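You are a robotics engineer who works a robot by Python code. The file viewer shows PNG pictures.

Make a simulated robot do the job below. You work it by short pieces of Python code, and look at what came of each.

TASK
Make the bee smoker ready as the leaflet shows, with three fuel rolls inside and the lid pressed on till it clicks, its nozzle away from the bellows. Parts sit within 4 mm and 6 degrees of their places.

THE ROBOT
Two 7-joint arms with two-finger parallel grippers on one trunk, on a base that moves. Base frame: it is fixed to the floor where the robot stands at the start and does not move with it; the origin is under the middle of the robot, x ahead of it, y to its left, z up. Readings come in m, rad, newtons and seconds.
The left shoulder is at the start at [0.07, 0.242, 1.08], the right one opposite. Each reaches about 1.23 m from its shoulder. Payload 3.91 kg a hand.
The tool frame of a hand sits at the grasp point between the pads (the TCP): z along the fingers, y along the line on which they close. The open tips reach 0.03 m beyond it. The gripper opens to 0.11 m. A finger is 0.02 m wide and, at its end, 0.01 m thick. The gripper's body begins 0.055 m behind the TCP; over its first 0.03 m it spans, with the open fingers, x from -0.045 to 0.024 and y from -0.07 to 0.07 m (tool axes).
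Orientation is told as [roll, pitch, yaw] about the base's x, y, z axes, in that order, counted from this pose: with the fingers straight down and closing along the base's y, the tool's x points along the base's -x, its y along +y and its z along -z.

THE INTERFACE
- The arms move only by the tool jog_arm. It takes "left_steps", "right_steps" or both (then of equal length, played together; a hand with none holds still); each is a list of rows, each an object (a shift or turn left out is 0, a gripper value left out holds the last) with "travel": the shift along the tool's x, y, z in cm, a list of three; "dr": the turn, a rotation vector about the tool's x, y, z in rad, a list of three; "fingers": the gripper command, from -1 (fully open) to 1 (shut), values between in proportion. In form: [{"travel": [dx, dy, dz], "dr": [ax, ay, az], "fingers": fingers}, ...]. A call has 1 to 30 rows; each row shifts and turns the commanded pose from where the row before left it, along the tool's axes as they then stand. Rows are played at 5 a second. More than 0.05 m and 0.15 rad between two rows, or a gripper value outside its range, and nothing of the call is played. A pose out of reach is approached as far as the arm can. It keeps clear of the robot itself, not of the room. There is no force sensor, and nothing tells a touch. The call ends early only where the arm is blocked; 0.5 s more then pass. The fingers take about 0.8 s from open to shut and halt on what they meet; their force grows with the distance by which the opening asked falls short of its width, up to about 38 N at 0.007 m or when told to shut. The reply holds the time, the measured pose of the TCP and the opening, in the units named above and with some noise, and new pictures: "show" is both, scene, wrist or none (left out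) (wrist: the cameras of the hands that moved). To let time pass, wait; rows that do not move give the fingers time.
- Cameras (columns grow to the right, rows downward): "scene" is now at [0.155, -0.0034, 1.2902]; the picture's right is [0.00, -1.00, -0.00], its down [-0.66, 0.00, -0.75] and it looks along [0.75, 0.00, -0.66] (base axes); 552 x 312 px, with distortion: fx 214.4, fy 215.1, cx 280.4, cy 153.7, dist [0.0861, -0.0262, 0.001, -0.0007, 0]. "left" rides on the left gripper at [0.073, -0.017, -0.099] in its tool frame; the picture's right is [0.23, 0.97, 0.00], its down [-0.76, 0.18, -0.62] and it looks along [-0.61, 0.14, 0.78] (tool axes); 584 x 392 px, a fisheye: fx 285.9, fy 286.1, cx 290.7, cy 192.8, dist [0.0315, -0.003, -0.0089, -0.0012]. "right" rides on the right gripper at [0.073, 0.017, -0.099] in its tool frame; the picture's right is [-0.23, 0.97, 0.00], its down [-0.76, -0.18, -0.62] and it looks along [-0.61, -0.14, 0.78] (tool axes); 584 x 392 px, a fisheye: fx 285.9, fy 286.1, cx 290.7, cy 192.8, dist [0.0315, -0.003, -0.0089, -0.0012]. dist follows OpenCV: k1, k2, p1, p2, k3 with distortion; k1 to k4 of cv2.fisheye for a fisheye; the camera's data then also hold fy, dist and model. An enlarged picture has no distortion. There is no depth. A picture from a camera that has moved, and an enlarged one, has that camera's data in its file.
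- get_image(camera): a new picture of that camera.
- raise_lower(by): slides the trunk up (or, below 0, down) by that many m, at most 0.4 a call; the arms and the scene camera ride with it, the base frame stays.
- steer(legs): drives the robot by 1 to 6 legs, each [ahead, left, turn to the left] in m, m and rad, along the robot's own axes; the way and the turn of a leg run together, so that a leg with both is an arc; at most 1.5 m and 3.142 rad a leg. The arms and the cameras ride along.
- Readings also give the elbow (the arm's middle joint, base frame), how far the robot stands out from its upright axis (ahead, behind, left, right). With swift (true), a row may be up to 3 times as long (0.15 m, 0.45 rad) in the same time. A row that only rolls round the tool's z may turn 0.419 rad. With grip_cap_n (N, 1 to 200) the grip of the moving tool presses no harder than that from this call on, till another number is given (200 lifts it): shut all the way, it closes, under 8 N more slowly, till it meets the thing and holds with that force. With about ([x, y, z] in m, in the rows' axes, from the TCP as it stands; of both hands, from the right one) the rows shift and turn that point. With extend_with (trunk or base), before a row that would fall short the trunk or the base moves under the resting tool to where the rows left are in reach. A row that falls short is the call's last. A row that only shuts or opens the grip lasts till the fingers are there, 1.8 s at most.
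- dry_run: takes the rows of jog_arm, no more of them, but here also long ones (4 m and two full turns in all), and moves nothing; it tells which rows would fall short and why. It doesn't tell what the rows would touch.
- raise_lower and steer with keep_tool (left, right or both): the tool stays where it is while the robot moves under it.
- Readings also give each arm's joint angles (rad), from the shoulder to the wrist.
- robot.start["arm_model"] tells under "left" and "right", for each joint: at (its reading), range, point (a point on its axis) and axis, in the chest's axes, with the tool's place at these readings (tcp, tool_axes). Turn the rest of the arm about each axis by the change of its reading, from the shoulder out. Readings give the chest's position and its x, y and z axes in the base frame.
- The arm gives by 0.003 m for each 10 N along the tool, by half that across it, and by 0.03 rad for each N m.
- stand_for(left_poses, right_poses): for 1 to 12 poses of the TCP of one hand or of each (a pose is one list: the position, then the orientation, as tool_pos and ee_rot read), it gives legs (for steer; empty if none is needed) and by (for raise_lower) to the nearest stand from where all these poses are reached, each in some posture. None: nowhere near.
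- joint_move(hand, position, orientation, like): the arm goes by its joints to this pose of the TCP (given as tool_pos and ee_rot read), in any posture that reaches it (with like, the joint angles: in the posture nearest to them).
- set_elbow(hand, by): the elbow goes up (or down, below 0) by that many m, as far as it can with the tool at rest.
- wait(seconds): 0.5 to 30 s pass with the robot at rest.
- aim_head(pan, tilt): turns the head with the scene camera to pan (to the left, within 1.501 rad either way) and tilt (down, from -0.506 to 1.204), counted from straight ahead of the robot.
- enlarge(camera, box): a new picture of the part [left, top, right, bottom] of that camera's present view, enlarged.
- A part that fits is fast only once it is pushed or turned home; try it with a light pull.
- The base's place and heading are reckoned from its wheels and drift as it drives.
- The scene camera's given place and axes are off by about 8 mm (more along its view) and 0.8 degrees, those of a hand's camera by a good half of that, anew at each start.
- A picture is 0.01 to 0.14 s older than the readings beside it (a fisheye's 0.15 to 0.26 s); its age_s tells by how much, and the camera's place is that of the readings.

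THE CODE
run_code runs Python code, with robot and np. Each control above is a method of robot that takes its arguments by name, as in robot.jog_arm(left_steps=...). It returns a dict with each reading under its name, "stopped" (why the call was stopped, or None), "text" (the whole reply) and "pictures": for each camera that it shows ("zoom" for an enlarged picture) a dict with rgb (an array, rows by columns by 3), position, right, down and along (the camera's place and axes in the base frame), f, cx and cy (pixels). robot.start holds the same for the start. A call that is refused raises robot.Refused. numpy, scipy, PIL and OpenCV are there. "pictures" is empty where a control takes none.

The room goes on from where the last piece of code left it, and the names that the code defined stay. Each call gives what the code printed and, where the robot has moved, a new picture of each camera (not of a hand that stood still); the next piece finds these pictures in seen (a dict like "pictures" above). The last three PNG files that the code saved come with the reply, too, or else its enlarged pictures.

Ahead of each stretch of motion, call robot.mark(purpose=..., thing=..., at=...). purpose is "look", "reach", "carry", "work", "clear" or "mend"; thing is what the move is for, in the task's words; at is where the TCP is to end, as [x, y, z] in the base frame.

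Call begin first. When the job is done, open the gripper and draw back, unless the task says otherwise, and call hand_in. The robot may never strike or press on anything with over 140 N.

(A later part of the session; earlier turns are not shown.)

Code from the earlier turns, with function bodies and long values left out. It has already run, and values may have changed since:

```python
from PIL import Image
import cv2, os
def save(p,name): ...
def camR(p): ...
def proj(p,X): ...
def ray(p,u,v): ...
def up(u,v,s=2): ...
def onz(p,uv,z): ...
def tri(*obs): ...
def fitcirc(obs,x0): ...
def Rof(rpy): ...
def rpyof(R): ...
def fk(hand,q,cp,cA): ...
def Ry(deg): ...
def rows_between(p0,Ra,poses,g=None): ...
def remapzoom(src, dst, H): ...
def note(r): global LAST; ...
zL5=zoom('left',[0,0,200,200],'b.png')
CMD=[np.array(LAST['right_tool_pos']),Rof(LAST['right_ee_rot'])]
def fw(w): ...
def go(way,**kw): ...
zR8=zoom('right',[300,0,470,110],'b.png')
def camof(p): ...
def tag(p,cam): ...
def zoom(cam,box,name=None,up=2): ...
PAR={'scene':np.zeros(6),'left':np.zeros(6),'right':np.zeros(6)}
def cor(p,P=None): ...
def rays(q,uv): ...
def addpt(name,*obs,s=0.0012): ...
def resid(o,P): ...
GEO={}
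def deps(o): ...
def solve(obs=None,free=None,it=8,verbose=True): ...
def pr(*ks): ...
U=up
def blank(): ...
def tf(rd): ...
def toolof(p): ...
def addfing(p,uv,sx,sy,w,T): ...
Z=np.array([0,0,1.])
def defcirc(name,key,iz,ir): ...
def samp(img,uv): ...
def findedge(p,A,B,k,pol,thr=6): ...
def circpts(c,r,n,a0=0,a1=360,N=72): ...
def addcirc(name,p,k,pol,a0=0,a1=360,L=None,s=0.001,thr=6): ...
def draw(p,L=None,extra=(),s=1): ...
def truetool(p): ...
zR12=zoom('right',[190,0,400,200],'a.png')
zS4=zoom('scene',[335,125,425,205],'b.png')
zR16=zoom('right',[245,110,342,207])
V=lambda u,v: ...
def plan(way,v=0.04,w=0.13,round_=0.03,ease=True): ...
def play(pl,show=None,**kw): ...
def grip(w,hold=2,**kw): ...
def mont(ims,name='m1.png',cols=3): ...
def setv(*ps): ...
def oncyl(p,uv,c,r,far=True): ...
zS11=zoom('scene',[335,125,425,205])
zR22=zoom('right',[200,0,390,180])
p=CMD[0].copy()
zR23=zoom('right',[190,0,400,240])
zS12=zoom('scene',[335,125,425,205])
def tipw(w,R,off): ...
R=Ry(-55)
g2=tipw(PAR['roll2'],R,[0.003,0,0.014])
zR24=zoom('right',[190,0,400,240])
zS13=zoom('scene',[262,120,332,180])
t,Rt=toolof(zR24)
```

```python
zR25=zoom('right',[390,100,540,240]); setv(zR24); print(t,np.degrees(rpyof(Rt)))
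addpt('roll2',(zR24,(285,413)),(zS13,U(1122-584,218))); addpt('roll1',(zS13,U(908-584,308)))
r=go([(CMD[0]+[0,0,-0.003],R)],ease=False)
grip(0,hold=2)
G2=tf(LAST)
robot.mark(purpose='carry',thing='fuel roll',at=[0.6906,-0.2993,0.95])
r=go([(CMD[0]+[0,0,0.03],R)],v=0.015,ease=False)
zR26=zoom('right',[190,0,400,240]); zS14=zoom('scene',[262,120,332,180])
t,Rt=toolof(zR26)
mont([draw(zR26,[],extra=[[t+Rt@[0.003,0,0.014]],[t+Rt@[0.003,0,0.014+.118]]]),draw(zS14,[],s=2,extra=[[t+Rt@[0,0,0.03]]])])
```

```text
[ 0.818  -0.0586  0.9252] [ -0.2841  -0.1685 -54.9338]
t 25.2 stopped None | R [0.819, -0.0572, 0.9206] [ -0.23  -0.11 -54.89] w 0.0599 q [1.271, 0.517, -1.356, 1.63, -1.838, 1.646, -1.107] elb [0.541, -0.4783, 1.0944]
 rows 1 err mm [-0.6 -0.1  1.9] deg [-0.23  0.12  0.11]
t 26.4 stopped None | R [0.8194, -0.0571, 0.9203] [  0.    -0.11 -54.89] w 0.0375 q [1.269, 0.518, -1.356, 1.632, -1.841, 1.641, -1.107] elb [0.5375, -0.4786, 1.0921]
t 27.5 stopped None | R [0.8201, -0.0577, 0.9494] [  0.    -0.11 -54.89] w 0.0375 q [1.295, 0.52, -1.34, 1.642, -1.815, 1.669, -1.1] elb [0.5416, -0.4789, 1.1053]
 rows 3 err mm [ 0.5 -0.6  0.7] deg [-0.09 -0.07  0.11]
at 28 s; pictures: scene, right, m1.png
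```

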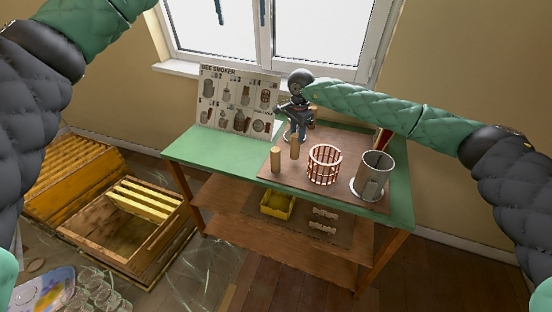

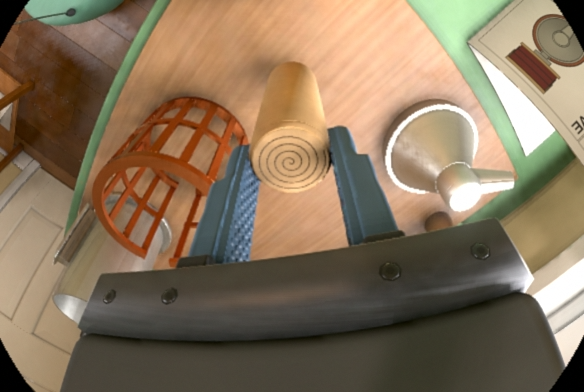

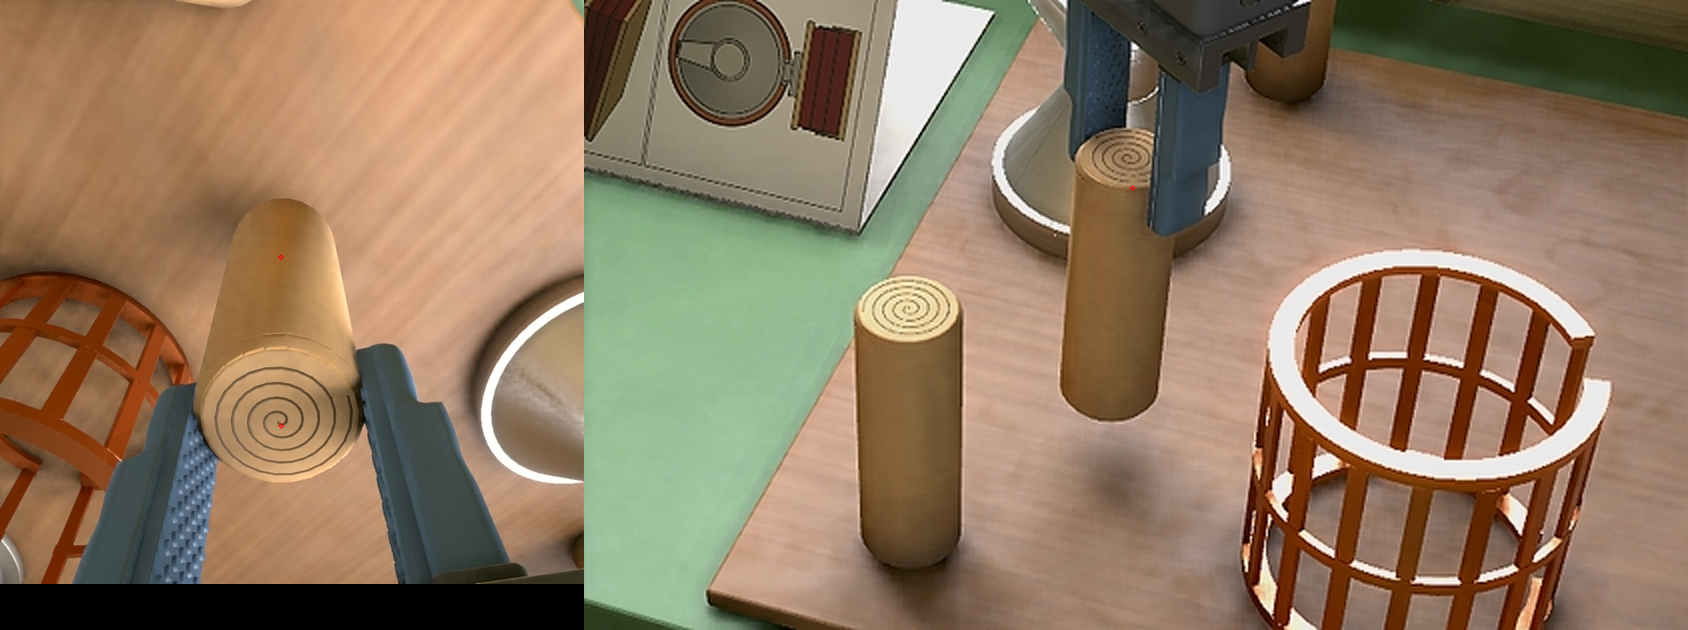

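```python
setv(zR26)
X,e=tri((cor(zR26),(279,420)),(cor(zS14),U(1129-584,157))); print(Rt.T@(X-t),e)
def slot(a,r=0.025): return np.array([PAR['can'][0]+r*np.cos(np.radians(a)),PAR['can'][1]+r*np.sin(np.radians(a)),0])
RC=Ry(-110); pc=slot(70)-RC@np.array([0.0045,0,0]); print(pc)
r=go([([CMD[0][0],CMD[0][1],1.06],Ry(-62)),([0.72,-0.25,1.095],Ry(-103)),(pc+[0,0,1.095],RC),(pc+[0,0,1.078],RC)],round_=0.02)
zR27=zoom('right',[200,0,390,210]); zS15=zoom('scene',[335,110,425,190])
t,Rt=toolof(zR27); print(t)
mont([draw(zR27,[],extra=[circpts(*GEO['canO'](PAR,0))]),draw(zS15,[],s=2,extra=[circpts(*GEO['canO'](PAR,0))])])
```

```text
[ 0.0034 -0.0003  0.0146] [0.0006, 0.0006]
[ 0.69   -0.3008  0.    ]
t 31.1 stopped None | R [0.6894, -0.3013, 1.0787] [   0.06    0.11 -109.78] w 0.0375 q [1.372, 1.03, -1.237, 2.037, -1.6, 1.754, -0.239] elb [0.3758, -0.6883, 1.1848]
 rows 12 err mm [-0.6 -0.5  0.7] deg [ 0.09 -0.09  0.22]
[ 0.6879 -0.3018  1.0795]
at 31 s; pictures: scene, right, m1.png
```

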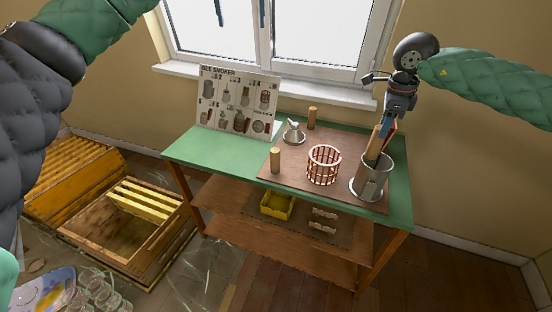

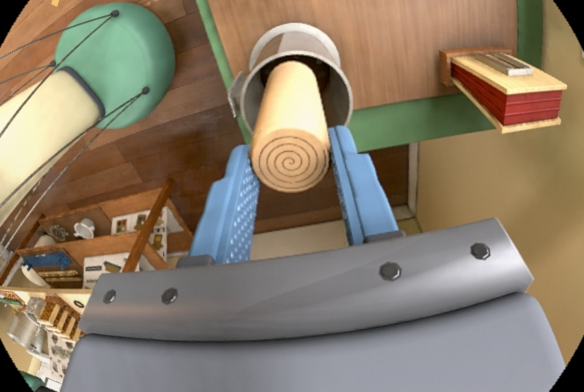

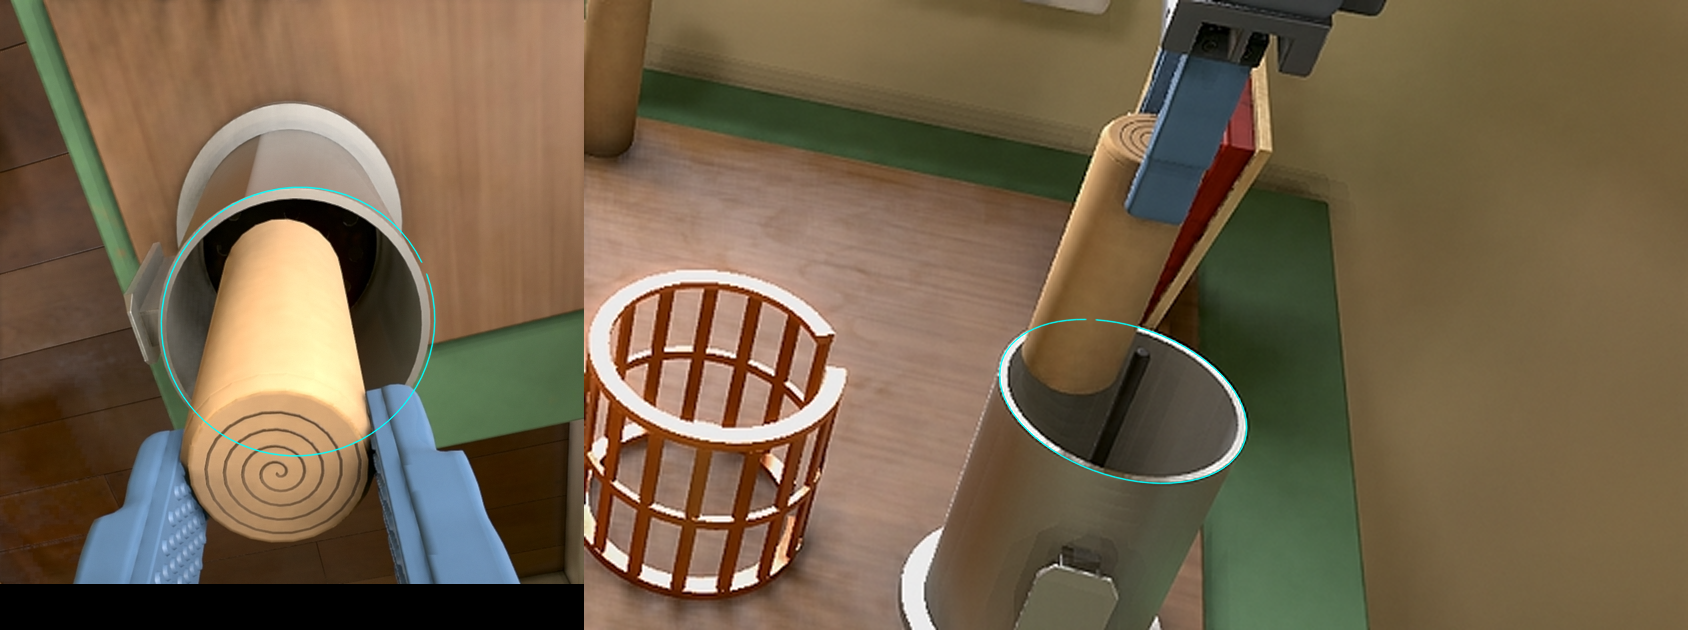

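```python
setv(zR27)
zR28=zoom('right',[430,30,575,140])
for k in (4,3):
    addcirc('canO',zR27,k,0); addcirc('canI',zR27,k,1); addcirc('canO',zS15,3,-1); addcirc('canI',zS15,3,1); addcirc('cageO',zS15,3,-1); addcirc('cageI',zS15,3,1)
    solve(it=2,verbose=False)
pr('can','right',zR27['view'])
c=slot(70); ex=[circpts(c+[0,0,z],0.019,Z) for z in (0.949,1.061)]
mont([draw(zR27,[],extra=ex),draw(zS15,[],s=2,extra=ex),cv2.resize(zR28['rgb'],None,fx=1.5,fy=1.5,interpolation=cv2.INTER_CUBIC)],cols=2)
```

```text
can [ 0.6825 -0.3199  0.94    0.0498  0.0467] +- [0.4 0.4 0.9 0.1 0.1]
right [-0.0033  0.0032 -0.0062 -0.0011  0.      0.0015] +- [1.5 1.8 1.4 0.3 0.5 0.8]
right_0.7289_-0.2381_1.1774_-0.5217 [-0.0001  0.0004  0.0001  0.0008  0.0003 -0.0003] +- [1.1 1.2 1.2 0.5 0.5 0.5]
at 31 s; pictures: m1.png
```

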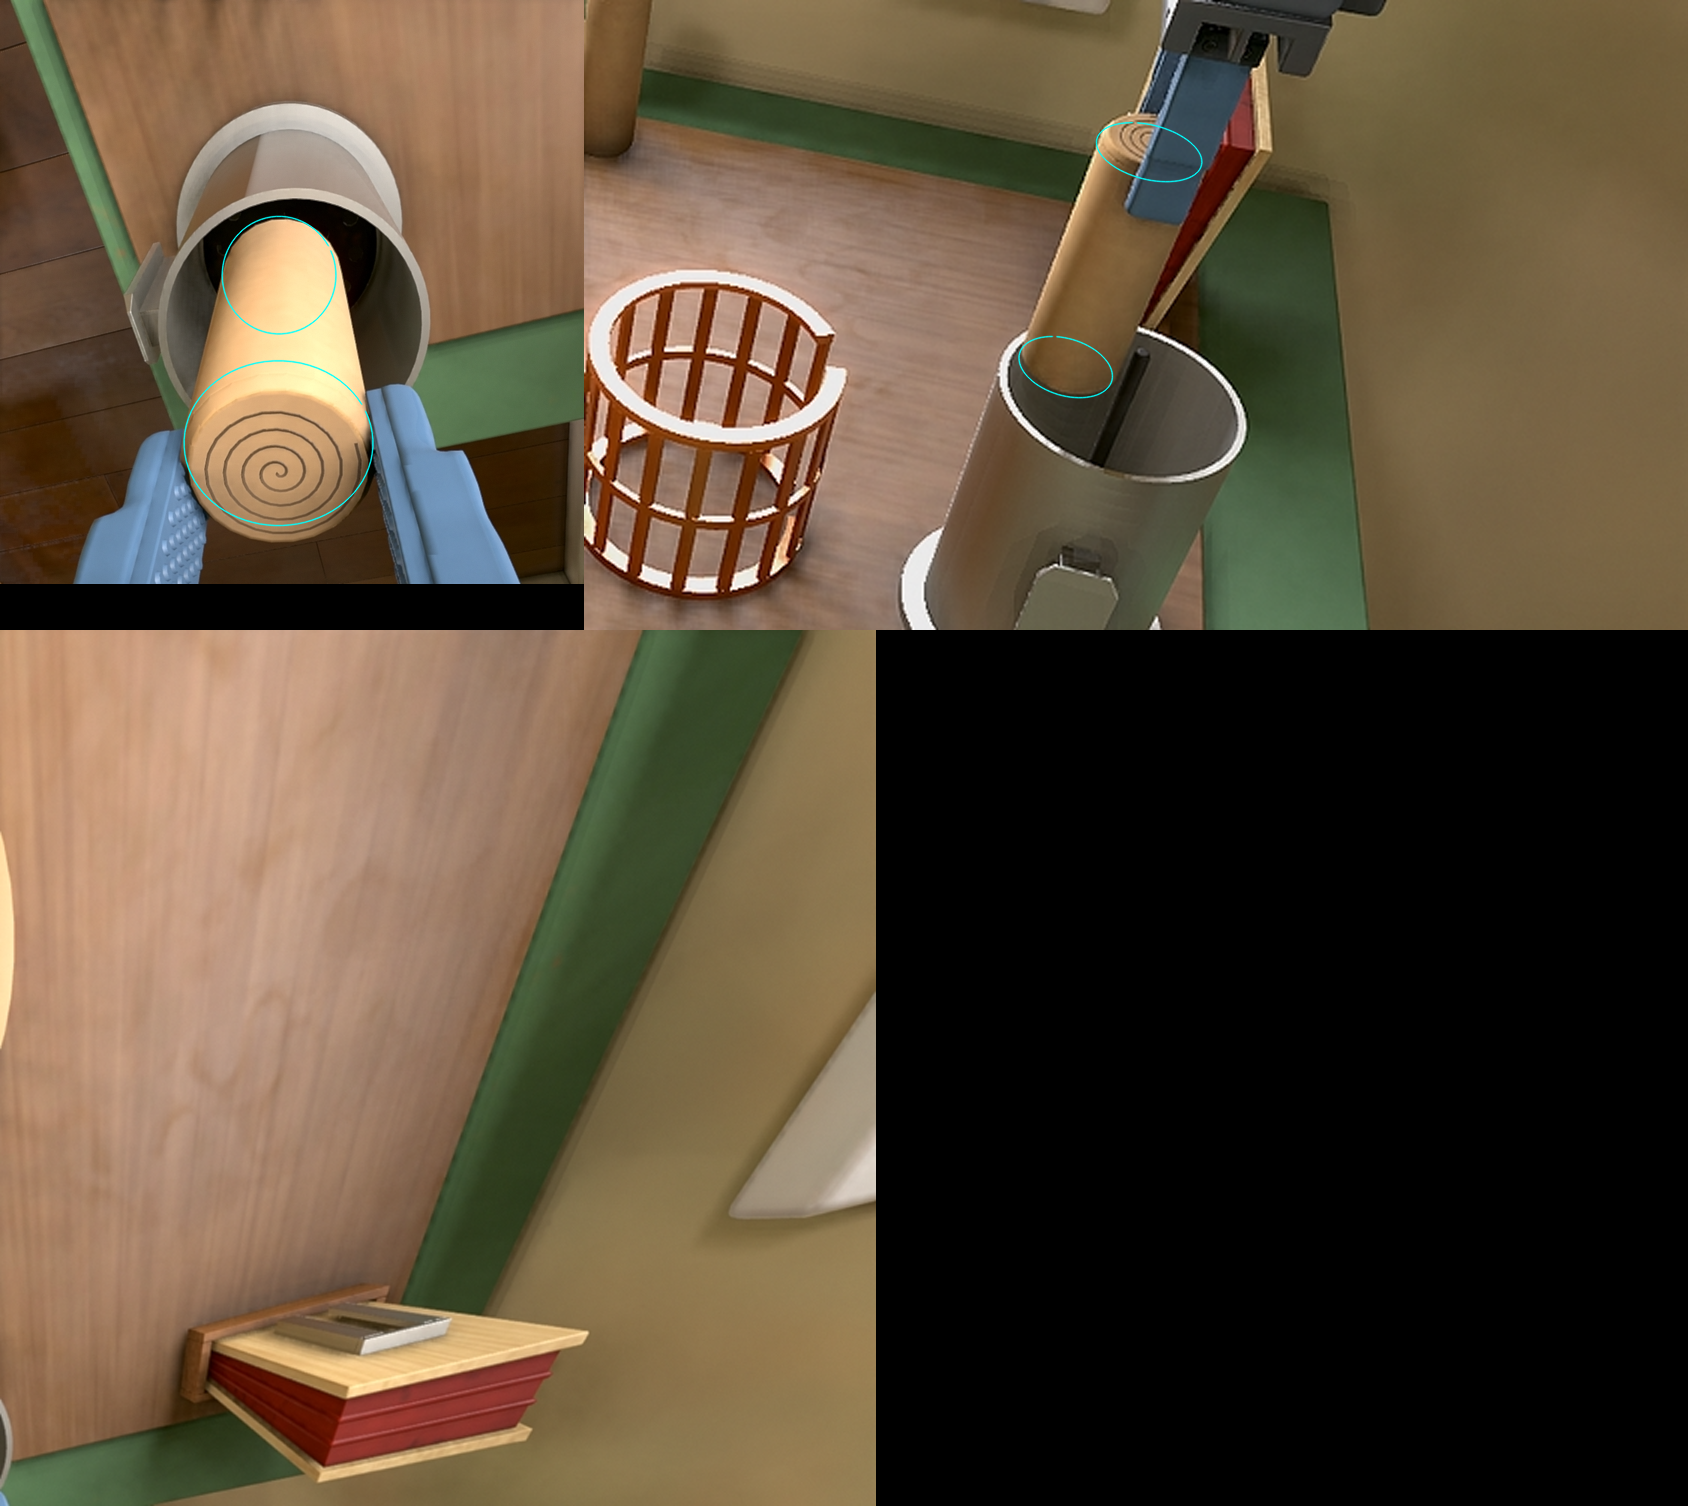

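```python
def intool(p,uv,axis,val):
    q=cor(dict(p,view='right_fixed')); t,R=toolof(p); o=R.T@(q['position']-t); d=R.T@ray(q,*uv); return o+d*(val-o[axis])/d[axis]
for uv in [(1316,1110),(1400,1100),(1452,1160),(1460,1352),(1541,1360),(1590,1650),(1205,1134),(1112,1180),(1078,1428),(985,1464)]:
    print(uv,intool(zR16,V(uv[0]-876,uv[1]-876),0,0.01)*1e3)
blank()
```

```text
(1316, 1110) [10.      2.9647 29.9243]
(1400, 1100) [10.      7.7075 29.0616]
(1452, 1160) [10.     10.2121 21.1294]
(1460, 1352) [10.      9.6287  2.6378]
(1541, 1360) [10.     13.3101  0.6782]
(1590, 1650) [ 10.      13.5709 -20.4724]
(1205, 1134) [10.     -3.4098 29.7854]
(1112, 1180) [10.     -8.6308 26.5996]
(1078, 1428) [10.     -8.9349  2.3581]
(985, 1464) [ 10.     -13.4188   0.7804]
at 31 s; pictures: a.png
```

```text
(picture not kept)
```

```python
p=CMD[0].copy()
r=go([([p[0],p[1],1.055],RC)],v=0.015,ease=False) if False else None
pl=plan([([p[0],p[1],0.9462],RC)],v=0.022)
play(pl)
robot.mark(purpose='clear',thing='fuel roll',at=[p[0],p[1],1.01])
grip(0.043,hold=0)
r=go([([p[0],p[1],1.01],RC)],v=0.03)
zR29=zoom('right',[190,0,400,230]); zS16=zoom('scene',[335,125,425,205])
ex=[circpts(*GEO['canO'](PAR,0)),circpts(slot(70)+[0,0,0.934],0.017,Z)]
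mont([draw(zR29,[],extra=ex),draw(zS16,[],s=2,extra=ex)])
```

```text
t 33.0 stopped None | R [0.6899, -0.2995, 0.9488] [   0.06    0.11 -109.78] w 0.0375 q [1.236, 1.031, -1.328, 2.023, -1.754, 1.595, -0.257] elb [0.3657, -0.687, 1.1381]
 rows 8 err mm [-0.1  1.3  2.6] deg [ 0.09 -0.09  0.22]
t 33.5 stopped None | R [0.6898, -0.2994, 0.9491] [  -0.06    0.17 -109.78] w 0.0426 q [1.237, 1.031, -1.328, 2.023, -1.752, 1.595, -0.258] elb [0.3657, -0.687, 1.1381]
t 34.7 stopped None | R [0.6904, -0.2999, 1.0112] [  -0.06    0.11 -109.78] w 0.0426 q [1.299, 1.033, -1.279, 2.037, -1.679, 1.676, -0.248] elb [0.3691, -0.6908, 1.1561]
 rows 4 err mm [0.4 0.9 1.2] deg [0.13 0.01 0.22]
at 35 s; pictures: scene, right, m1.png
```

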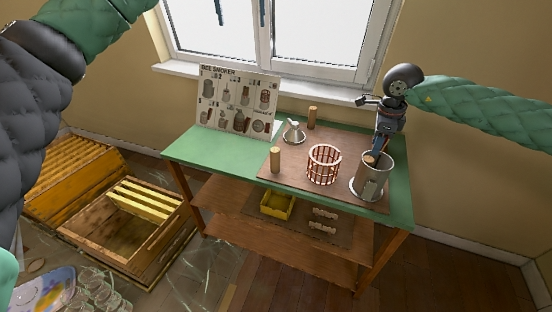

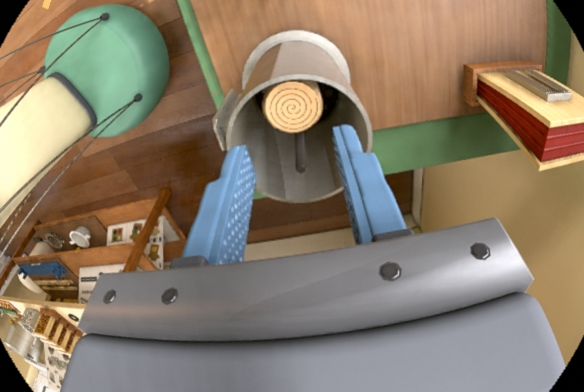

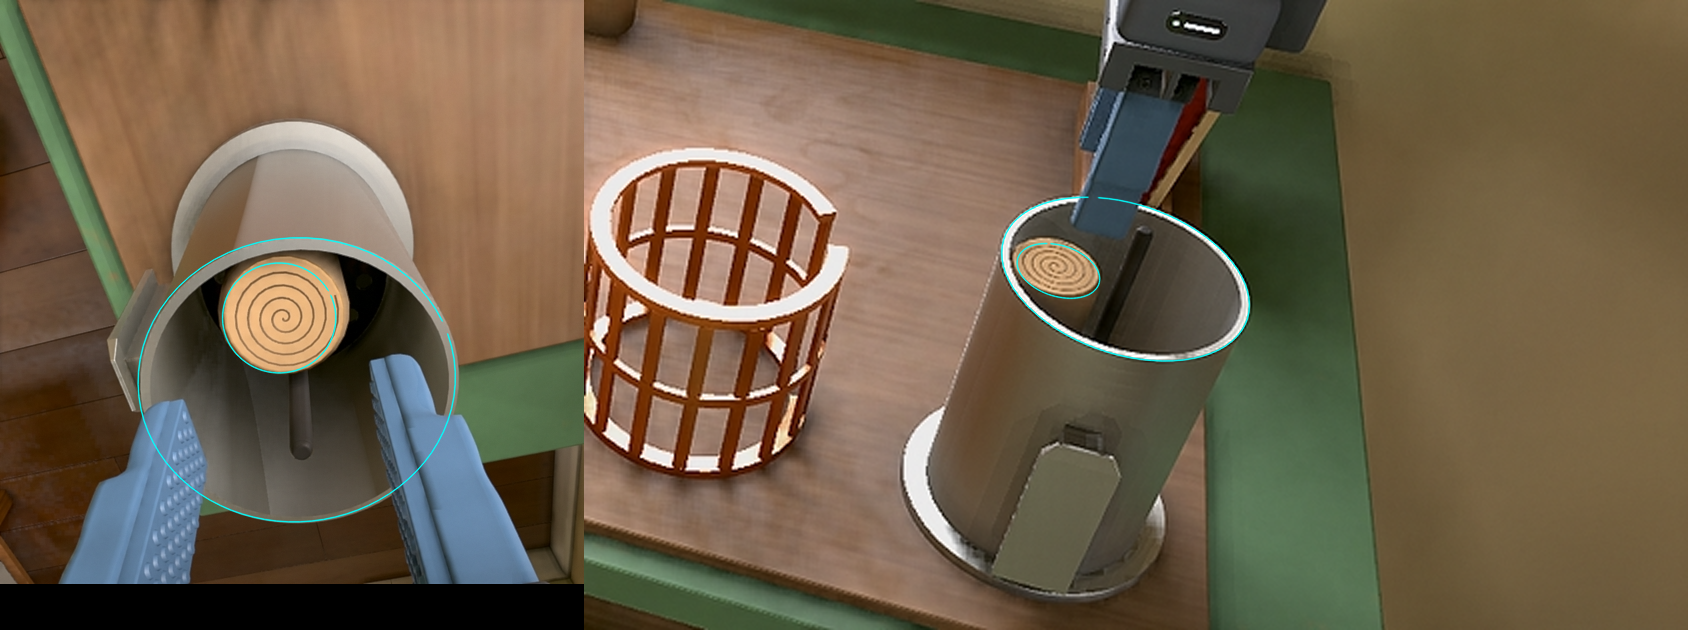

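```python
setv(zR29); zR30=zoom('right',[455,35,584,175])
RB=Ry(-50); g3=tipw(PAR['roll3'],RB,[-0.0035,0,0.0135]); g3[2]-=0.001; print(g3)
pl=plan([(g3+[0,0,0.075],RB,0.062),(g3,RB)],round_=0.03,v=0.042)
print(robot.dry_run(right_steps=rows_between(CMD[0],CMD[1],[(p,R) for p,R,f in pl]))['text'])
sill=tri((cor(zL5),U(408,866)),(cor(zR28),V(729,1214-630))); print('sill',sill)
```

```text
[ 1.07   -0.1469  0.92  ]
every row is in reach
sill (array([ 1.0562, -0.4418,  0.9102]), [0.0103, 0.0103])
at 35 s; pictures: scene, 127_zoom.png
```

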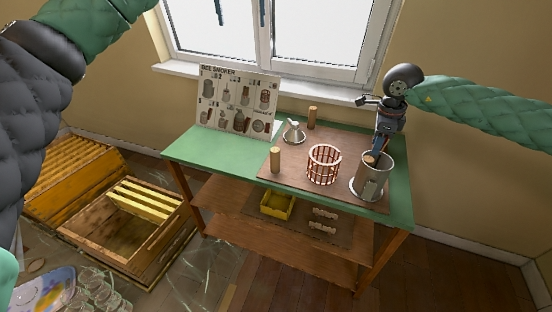

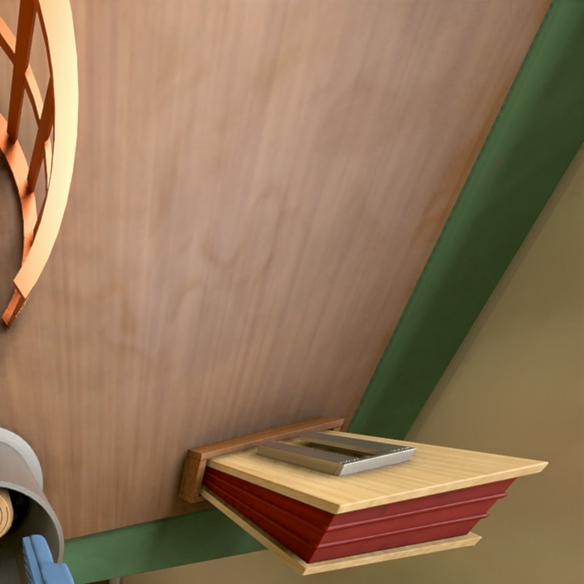

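```python
robot.mark(purpose='reach',thing='fuel roll',at=list(g3))
play(pl)
zR31=zoom('right',[190,0,400,240]); zS17=zoom('scene',[280,85,350,145])
t,Rt=toolof(zR31); print(t)
mont([draw(zR31,[],extra=[[PAR['roll3']],[t+Rt@[-0.0035,0,0.014]]]),draw(zS17,[],s=2,extra=[[PAR['roll3']],[t+Rt@[0,0,0.03]]])])
```

```text
t 37.8 stopped None | R [1.0715, -0.1425, 0.922] [  0.29  -0.06 -50.08] w 0.0616 q [1.414, 0.253, -1.412, 0.744, -1.766, 1.524, -1.785] elb [0.5968, -0.3438, 1.148]
 rows 13 err mm [1.5 4.4 2. ] deg [ 0.14 -0.26 -0.08]
[ 1.0707 -0.1428  0.9228]
at 38 s; pictures: scene, right, m1.png
```

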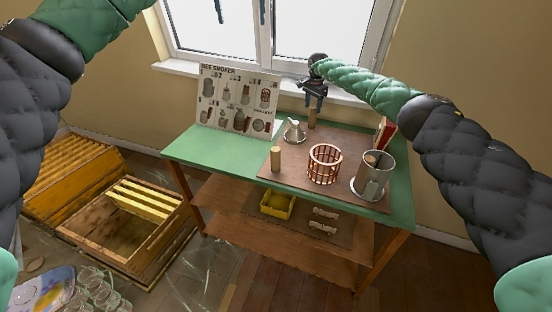

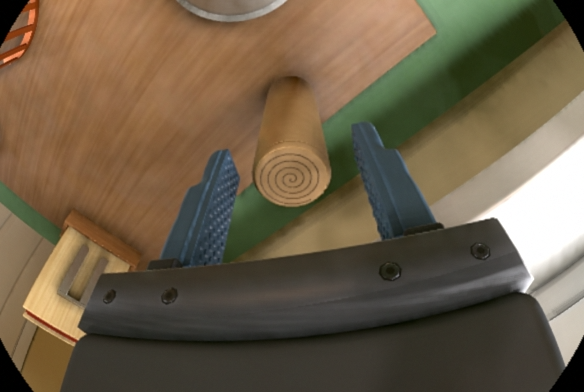

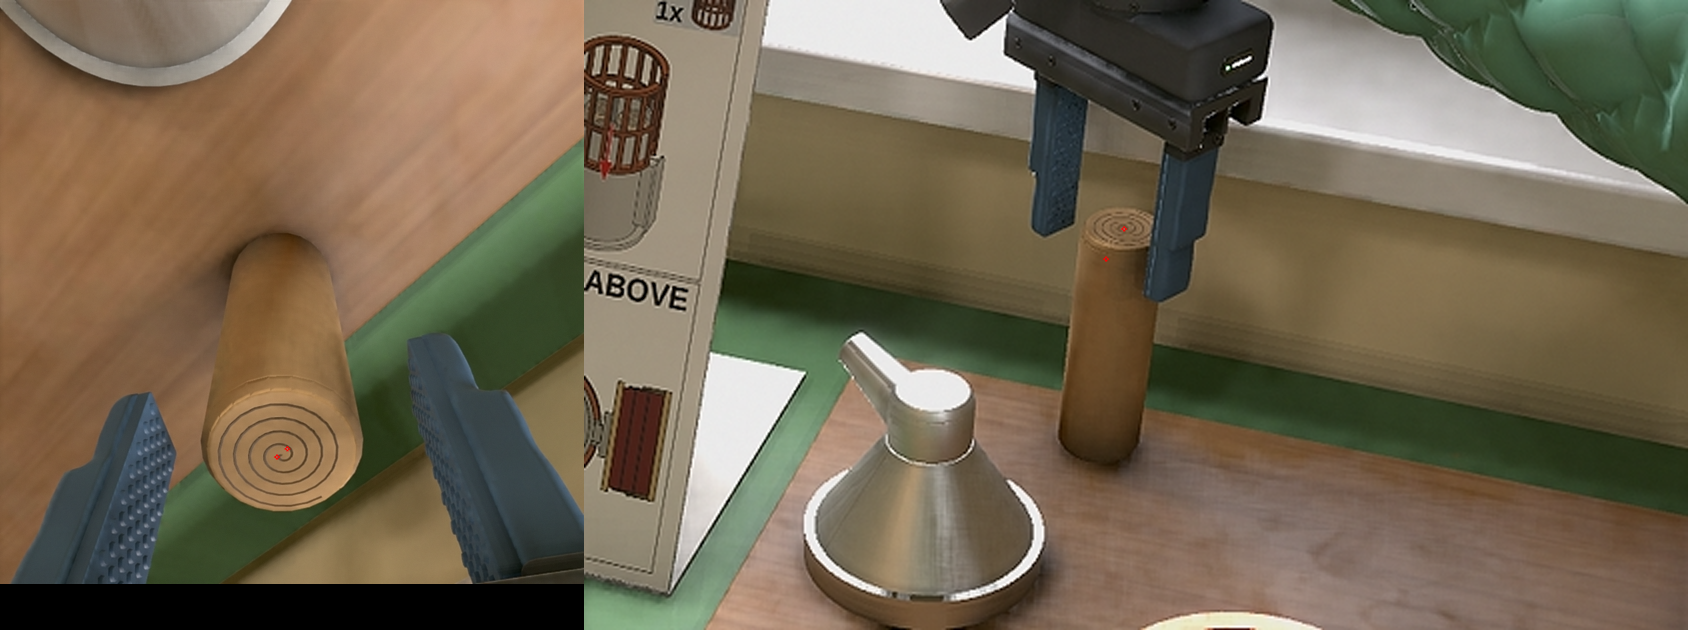

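```python
setv(zR31); zR32=zoom('right',[15,205,150,345])
addpt('roll3',(zR31,(283,455)),(zS17,U(1123-584,228)))
X,e=tri((cor(zR31),(283,455)),(cor(zS17),U(1123-584,228))); print(X,Rt.T@(X-t),e, intool(zR31,(283,455),2,0.015))
Image.fromarray(cv2.resize(zR32['rgb'],None,fx=2,fy=2,interpolation=cv2.INTER_CUBIC)).save('m1.png')
```

```text
[ 1.0738 -0.1493  0.9067] [-0.007  -0.0017  0.0161] [0.0002, 0.0002] [-0.0059 -0.0015  0.015 ]
at 38 s; pictures: m1.png
```

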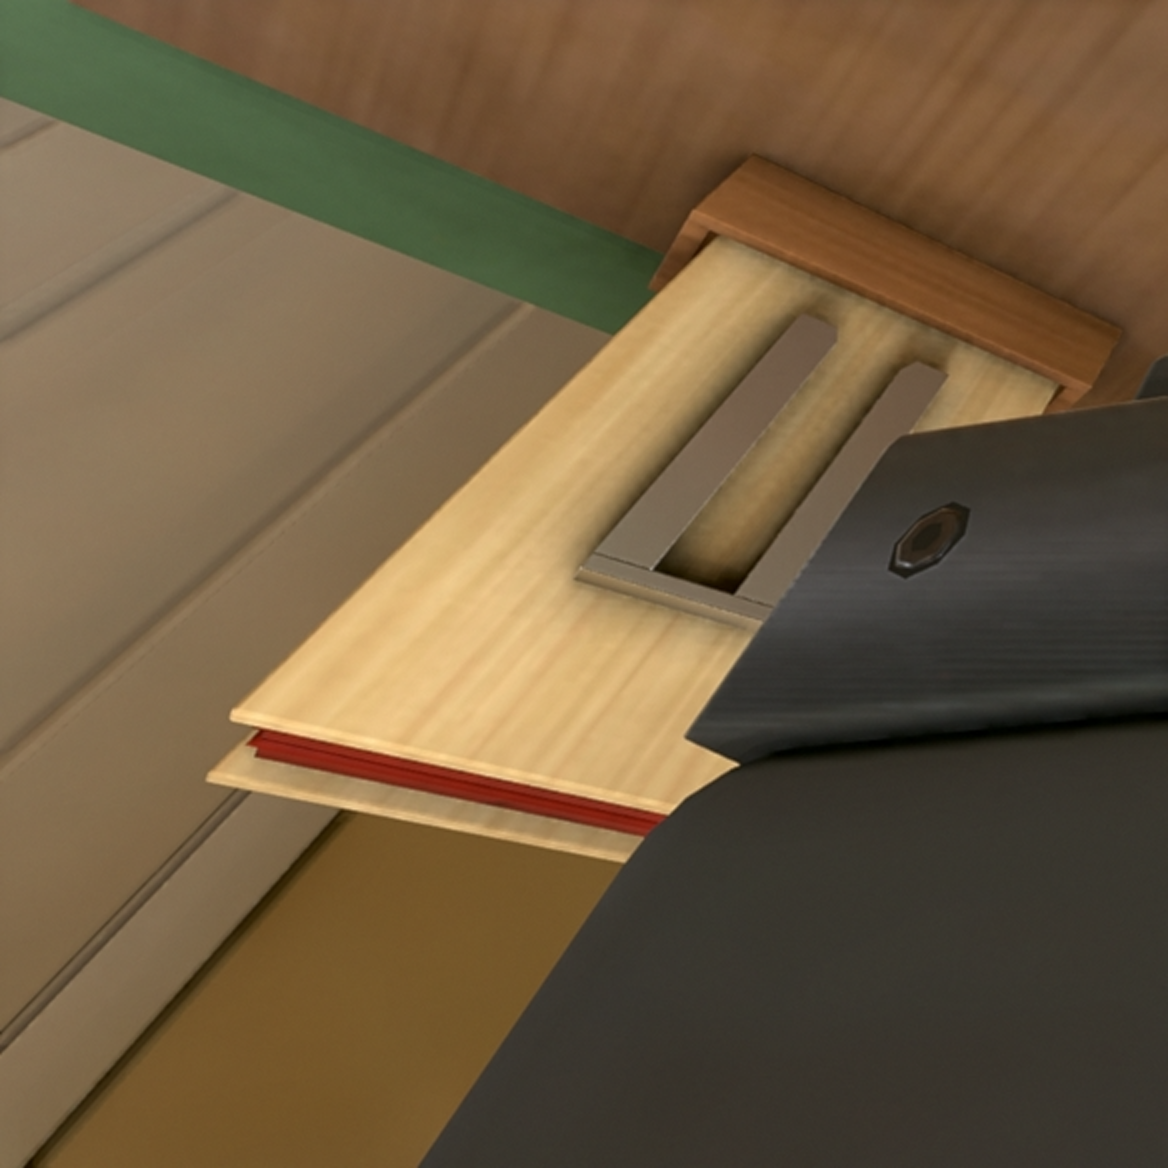

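```python
r=go([(CMD[0]+RB@np.array([-0.003,-0.0015,0.0015]),RB)],ease=False)
grip(0,hold=2); zpick=LAST['right_tool_pos'][2]
pb=slot(310)-RB@np.array([-0.0035,0,0]); print(pb)
robot.mark(purpose='carry',thing='fuel roll',at=[pb[0],pb[1],0.947])
c=CMD[0].copy()
pl=[(c+[0,0,0.006],RB,1.0),(c+[0,0,0.02],RB,1.0)]
CMD[0]=c+[0,0,0.02]; pl+=plan([(c+[-0.02,-0.01,0.09],RB),([0.76,-0.32,1.10],RB),(pb+[0,0,1.10],RB),(pb+[0,0,1.08],RB)],round_=0.02); CMD[0]=c
play(pl)
zR33=zoom('right',[200,0,390,230]); zS18=zoom('scene',[335,110,425,190]); setv(zR33)
t,Rt=toolof(zR33); print(t)
def loc(pr_,ps_,cage=True):
    for k in (5,3):
        L=[]
        addcirc('canO',pr_,k,0,L=L); addcirc('canI',pr_,k,1,L=L); addcirc('canO',ps_,3,-1,L=L); addcirc('canI',ps_,3,1,L=L)
        if cage: addcirc('cageO',ps_,3,-1,L=L); addcirc('cageI',ps_,3,1,L=L)
        solve(L,free=lambda k:k in(pr_['view'],ps_['view']),it=4,verbose=False)
    pr(pr_['view'],ps_['view'])
loc(zR33,zS18)
ex=[circpts(slot(310)+[0,0,z],0.019,Z) for z in (0.951,1.063)]+[circpts(*GEO['canO'](PAR,0))]
mont([draw(zR33,[],extra=ex),draw(zS18,[],s=2,extra=ex)])
```

```text
t 38.2 stopped None | R [1.0712, -0.1442, 0.9201] [  0.29  -0.06 -50.08] w 0.0616 q [1.412, 0.253, -1.412, 0.737, -1.766, 1.522, -1.792] elb [0.5987, -0.3425, 1.148]
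 rows 1 err mm [0.4 5.9 1.6] deg [ 0.14 -0.26 -0.08]
t 39.4 stopped None | R [1.071, -0.1444, 0.9205] [ -0.06  -0.06 -50.13] w 0.0381 q [1.412, 0.251, -1.414, 0.733, -1.766, 1.524, -1.794] elb [0.5973, -0.3407, 1.1504]
[ 0.6963 -0.3364  0.    ]
t 43.2 stopped None | R [0.6953, -0.3376, 1.0801] [  0.06   0.06 -50.13] w 0.0381 q [1.428, 1.084, -1.297, 2.012, -1.578, 1.726, -1.349] elb [0.3535, -0.7028, 1.1968]
 rows 16 err mm [-1.  -1.2  0.1] deg [ 0.08 -0.01 -0.13]
[ 0.6943 -0.3367  1.0809]
right_0.6598_-0.2691_1.1787_-0.5546 [ 0.0001  0.0003  0.0001  0.0006 -0.0004  0.0004] +- [1.1 1.1 1.2 0.3 0.3 0.3]
scene_0.1573_-0.0028_1.4388_0.0026 [-0.0002  0.      0.0001  0.      0.      0.    ] +- [0.5 0.5 1.  0.4 0.4 0.4]
at 43 s; pictures: scene, right, m1.png
```

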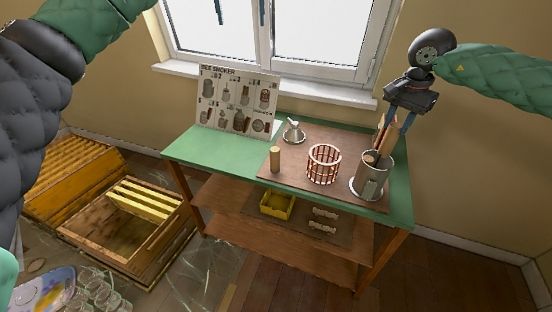

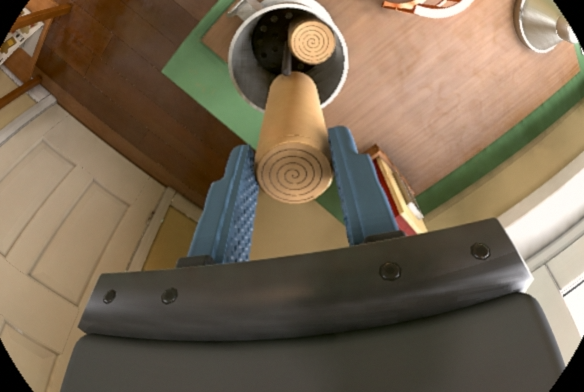

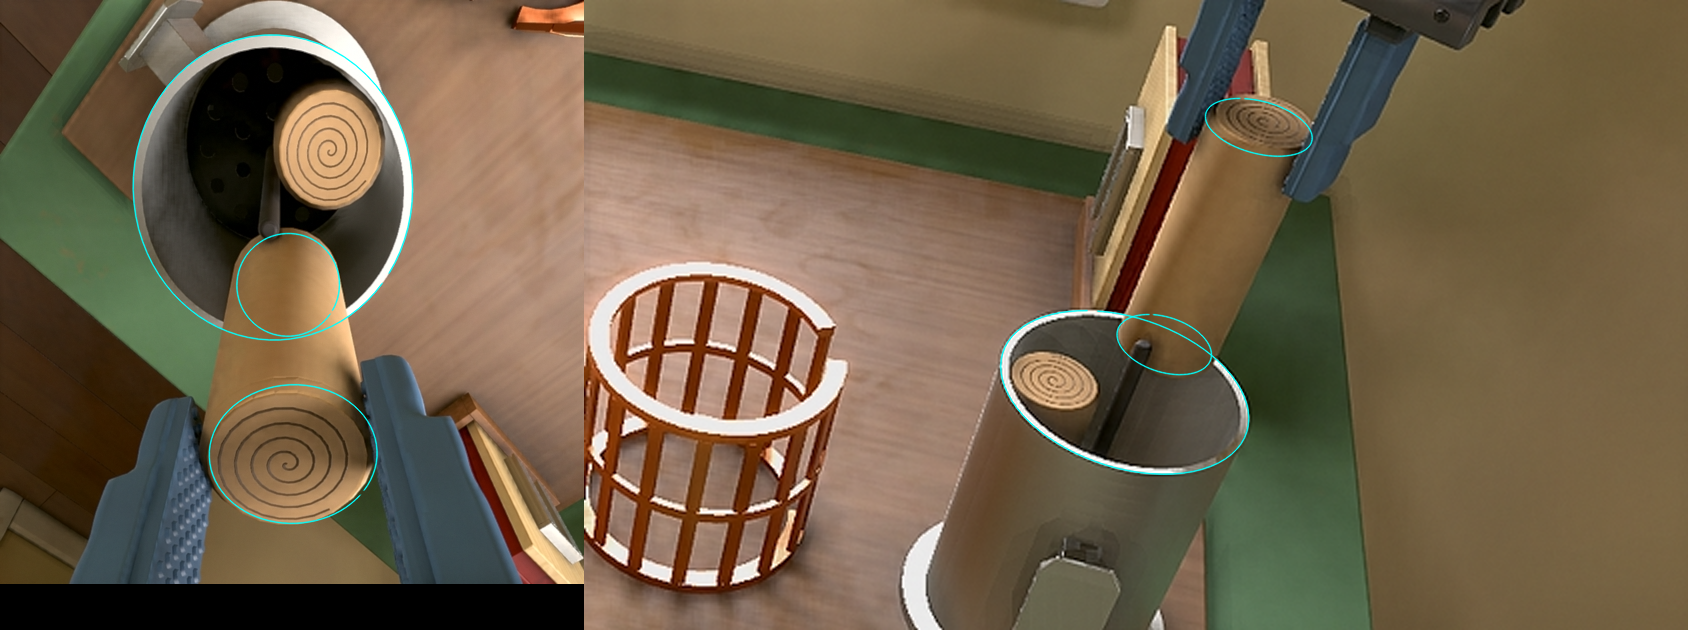

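```python
p=CMD[0]+RB@np.array([-0.0008,0.0008,0])
play(plan([([p[0],p[1],1.074],RB),([p[0],p[1],0.9458],RB)],v=0.022,round_=0.002))
robot.mark(purpose='clear',thing='fuel roll',at=[p[0],p[1],1.01])
grip(0.043,hold=0)
r=go([([p[0],p[1],1.01],RB)],v=0.03)
zR34=zoom('right',[190,0,400,230]); zS19=zoom('scene',[335,125,425,205]); setv(zR34); loc(zR34,zS19)
ex=[circpts(*GEO['canO'](PAR,0))]+[circpts(slot(a)+[0,0,0.935],0.017,Z) for a in(70,310,190)]
mont([draw(zR34,[],extra=ex),draw(zS19,[],s=2,extra=ex)])
```

```text
t 45.2 stopped None | R [0.697, -0.3337, 0.9473] [  0.06   0.06 -50.13] w 0.0381 q [1.271, 1.077, -1.374, 1.995, -1.735, 1.559, -1.365] elb [0.3463, -0.7028, 1.1544]
 rows 8 err mm [-0.5  2.8  1.5] deg [ 0.08 -0.01 -0.13]
t 46.0 stopped None | R [0.6957, -0.3336, 0.9463] [  0.11   0.23 -49.96] w 0.0429 q [1.269, 1.079, -1.374, 1.995, -1.737, 1.557, -1.365] elb [0.3474, -0.6992, 1.1554]
t 47.1 stopped None | R [0.6966, -0.3375, 1.011] [  0.17   0.23 -50.13] w 0.0429 q [1.332, 1.084, -1.321, 2.007, -1.663, 1.644, -1.363] elb [0.348, -0.7028, 1.1738]
 rows 4 err mm [-0.9 -1.   1. ] deg [ 0.29  0.02 -0.13]
right_0.6616_-0.2693_1.1116_-0.5539 [-0.0001  0.0002  0.0001  0.0003 -0.      0.0009] +- [1.1 1.2 1.2 0.2 0.2 0.1]
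scene_0.1574_-0.0028_1.4421_0.0029 [-0.0002  0.0001  0.0001  0.      0.      0.    ] +- [0.5 0.5 0.9 0.4 0.4 0.4]
at 47 s; pictures: scene, right, m1.png
```

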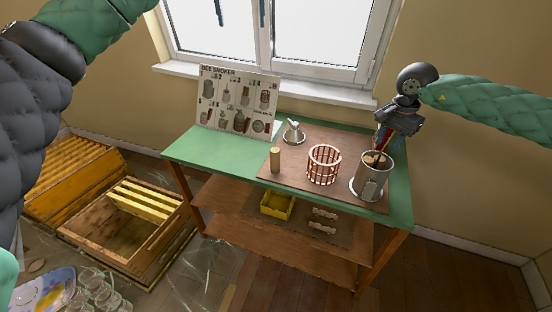

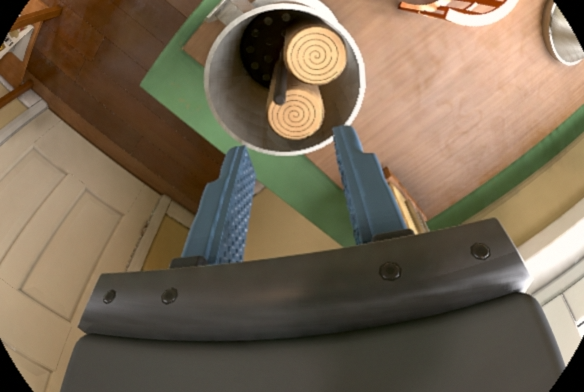

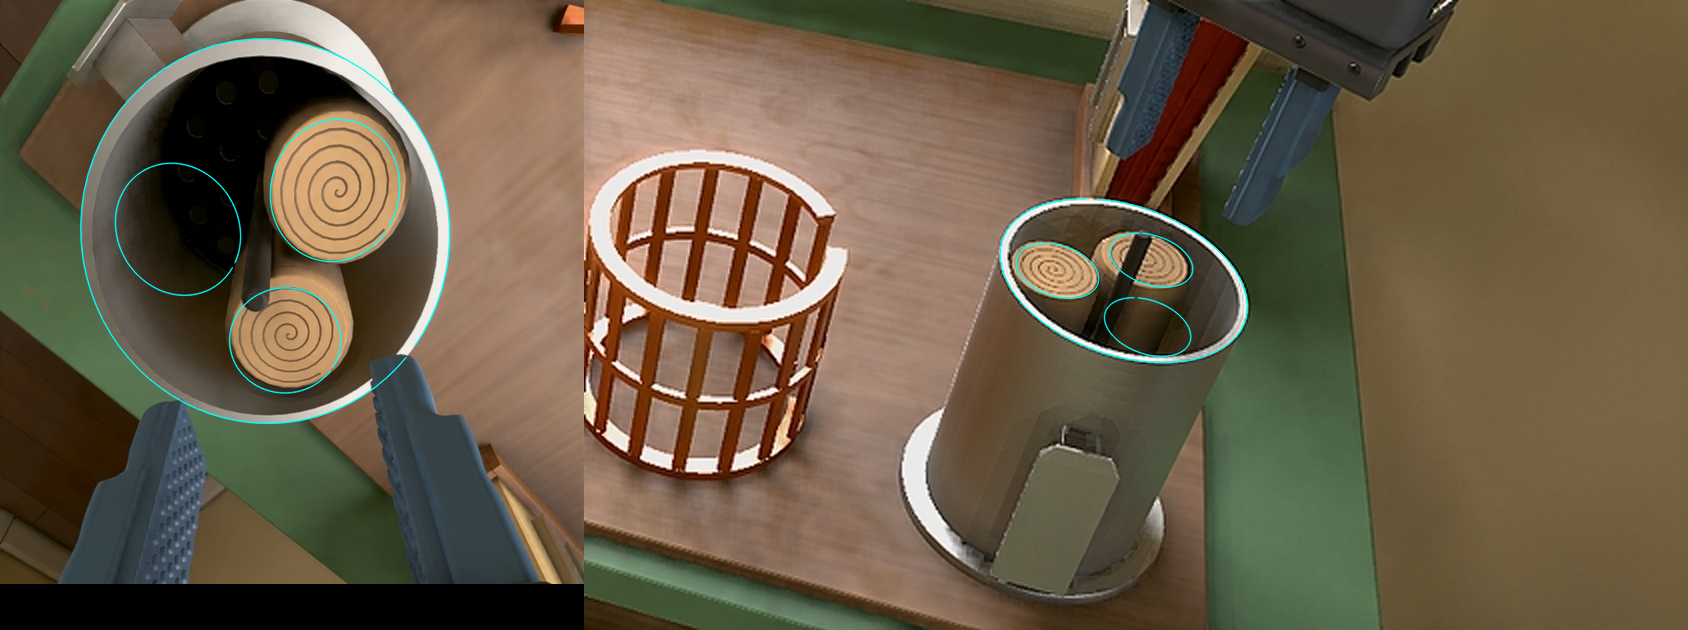

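```python
R1=Ry(-12); g1=tipw(PAR['roll1'],R1,[0.0035,0,0.0135]); g1[2]-=0.002; print(g1)
robot.mark(purpose='reach',thing='fuel roll',at=list(g1))
r=go([(g1+[0,0,0.085],R1,0.062),(g1,R1)],round_=0.03,v=0.042)
zR35=zoom('right',[190,0,400,240]); zS20=zoom('scene',[245,120,315,180]); setv(zR35)
t,Rt=toolof(zR35); print(t)
mont([draw(zR35,[],extra=[[PAR['roll1']],[t+Rt@[0.0035,0,0.014]]]),draw(zS20,[],s=2,extra=[[PAR['roll1']],[t+Rt@[0,0,0.03]]])])
print(Rt.T@(PAR['roll1']-t))
```

```text
[0.7675 0.0232 0.9197]
t 50.7 stopped None | R [0.7665, 0.0205, 0.9228] [  0.    -0.11 -12.03] w 0.0619 q [1.333, 0.443, -1.466, 1.707, -1.798, 1.595, -1.681] elb [0.5587, -0.4418, 1.1136]
 rows 12 err mm [-1.  -2.7  3.1] deg [-0.02 -0.11 -0.03]
[0.7662 0.0221 0.9229]
[0.0025 0.0014 0.0146]
at 51 s; pictures: scene, right, m1.png
```

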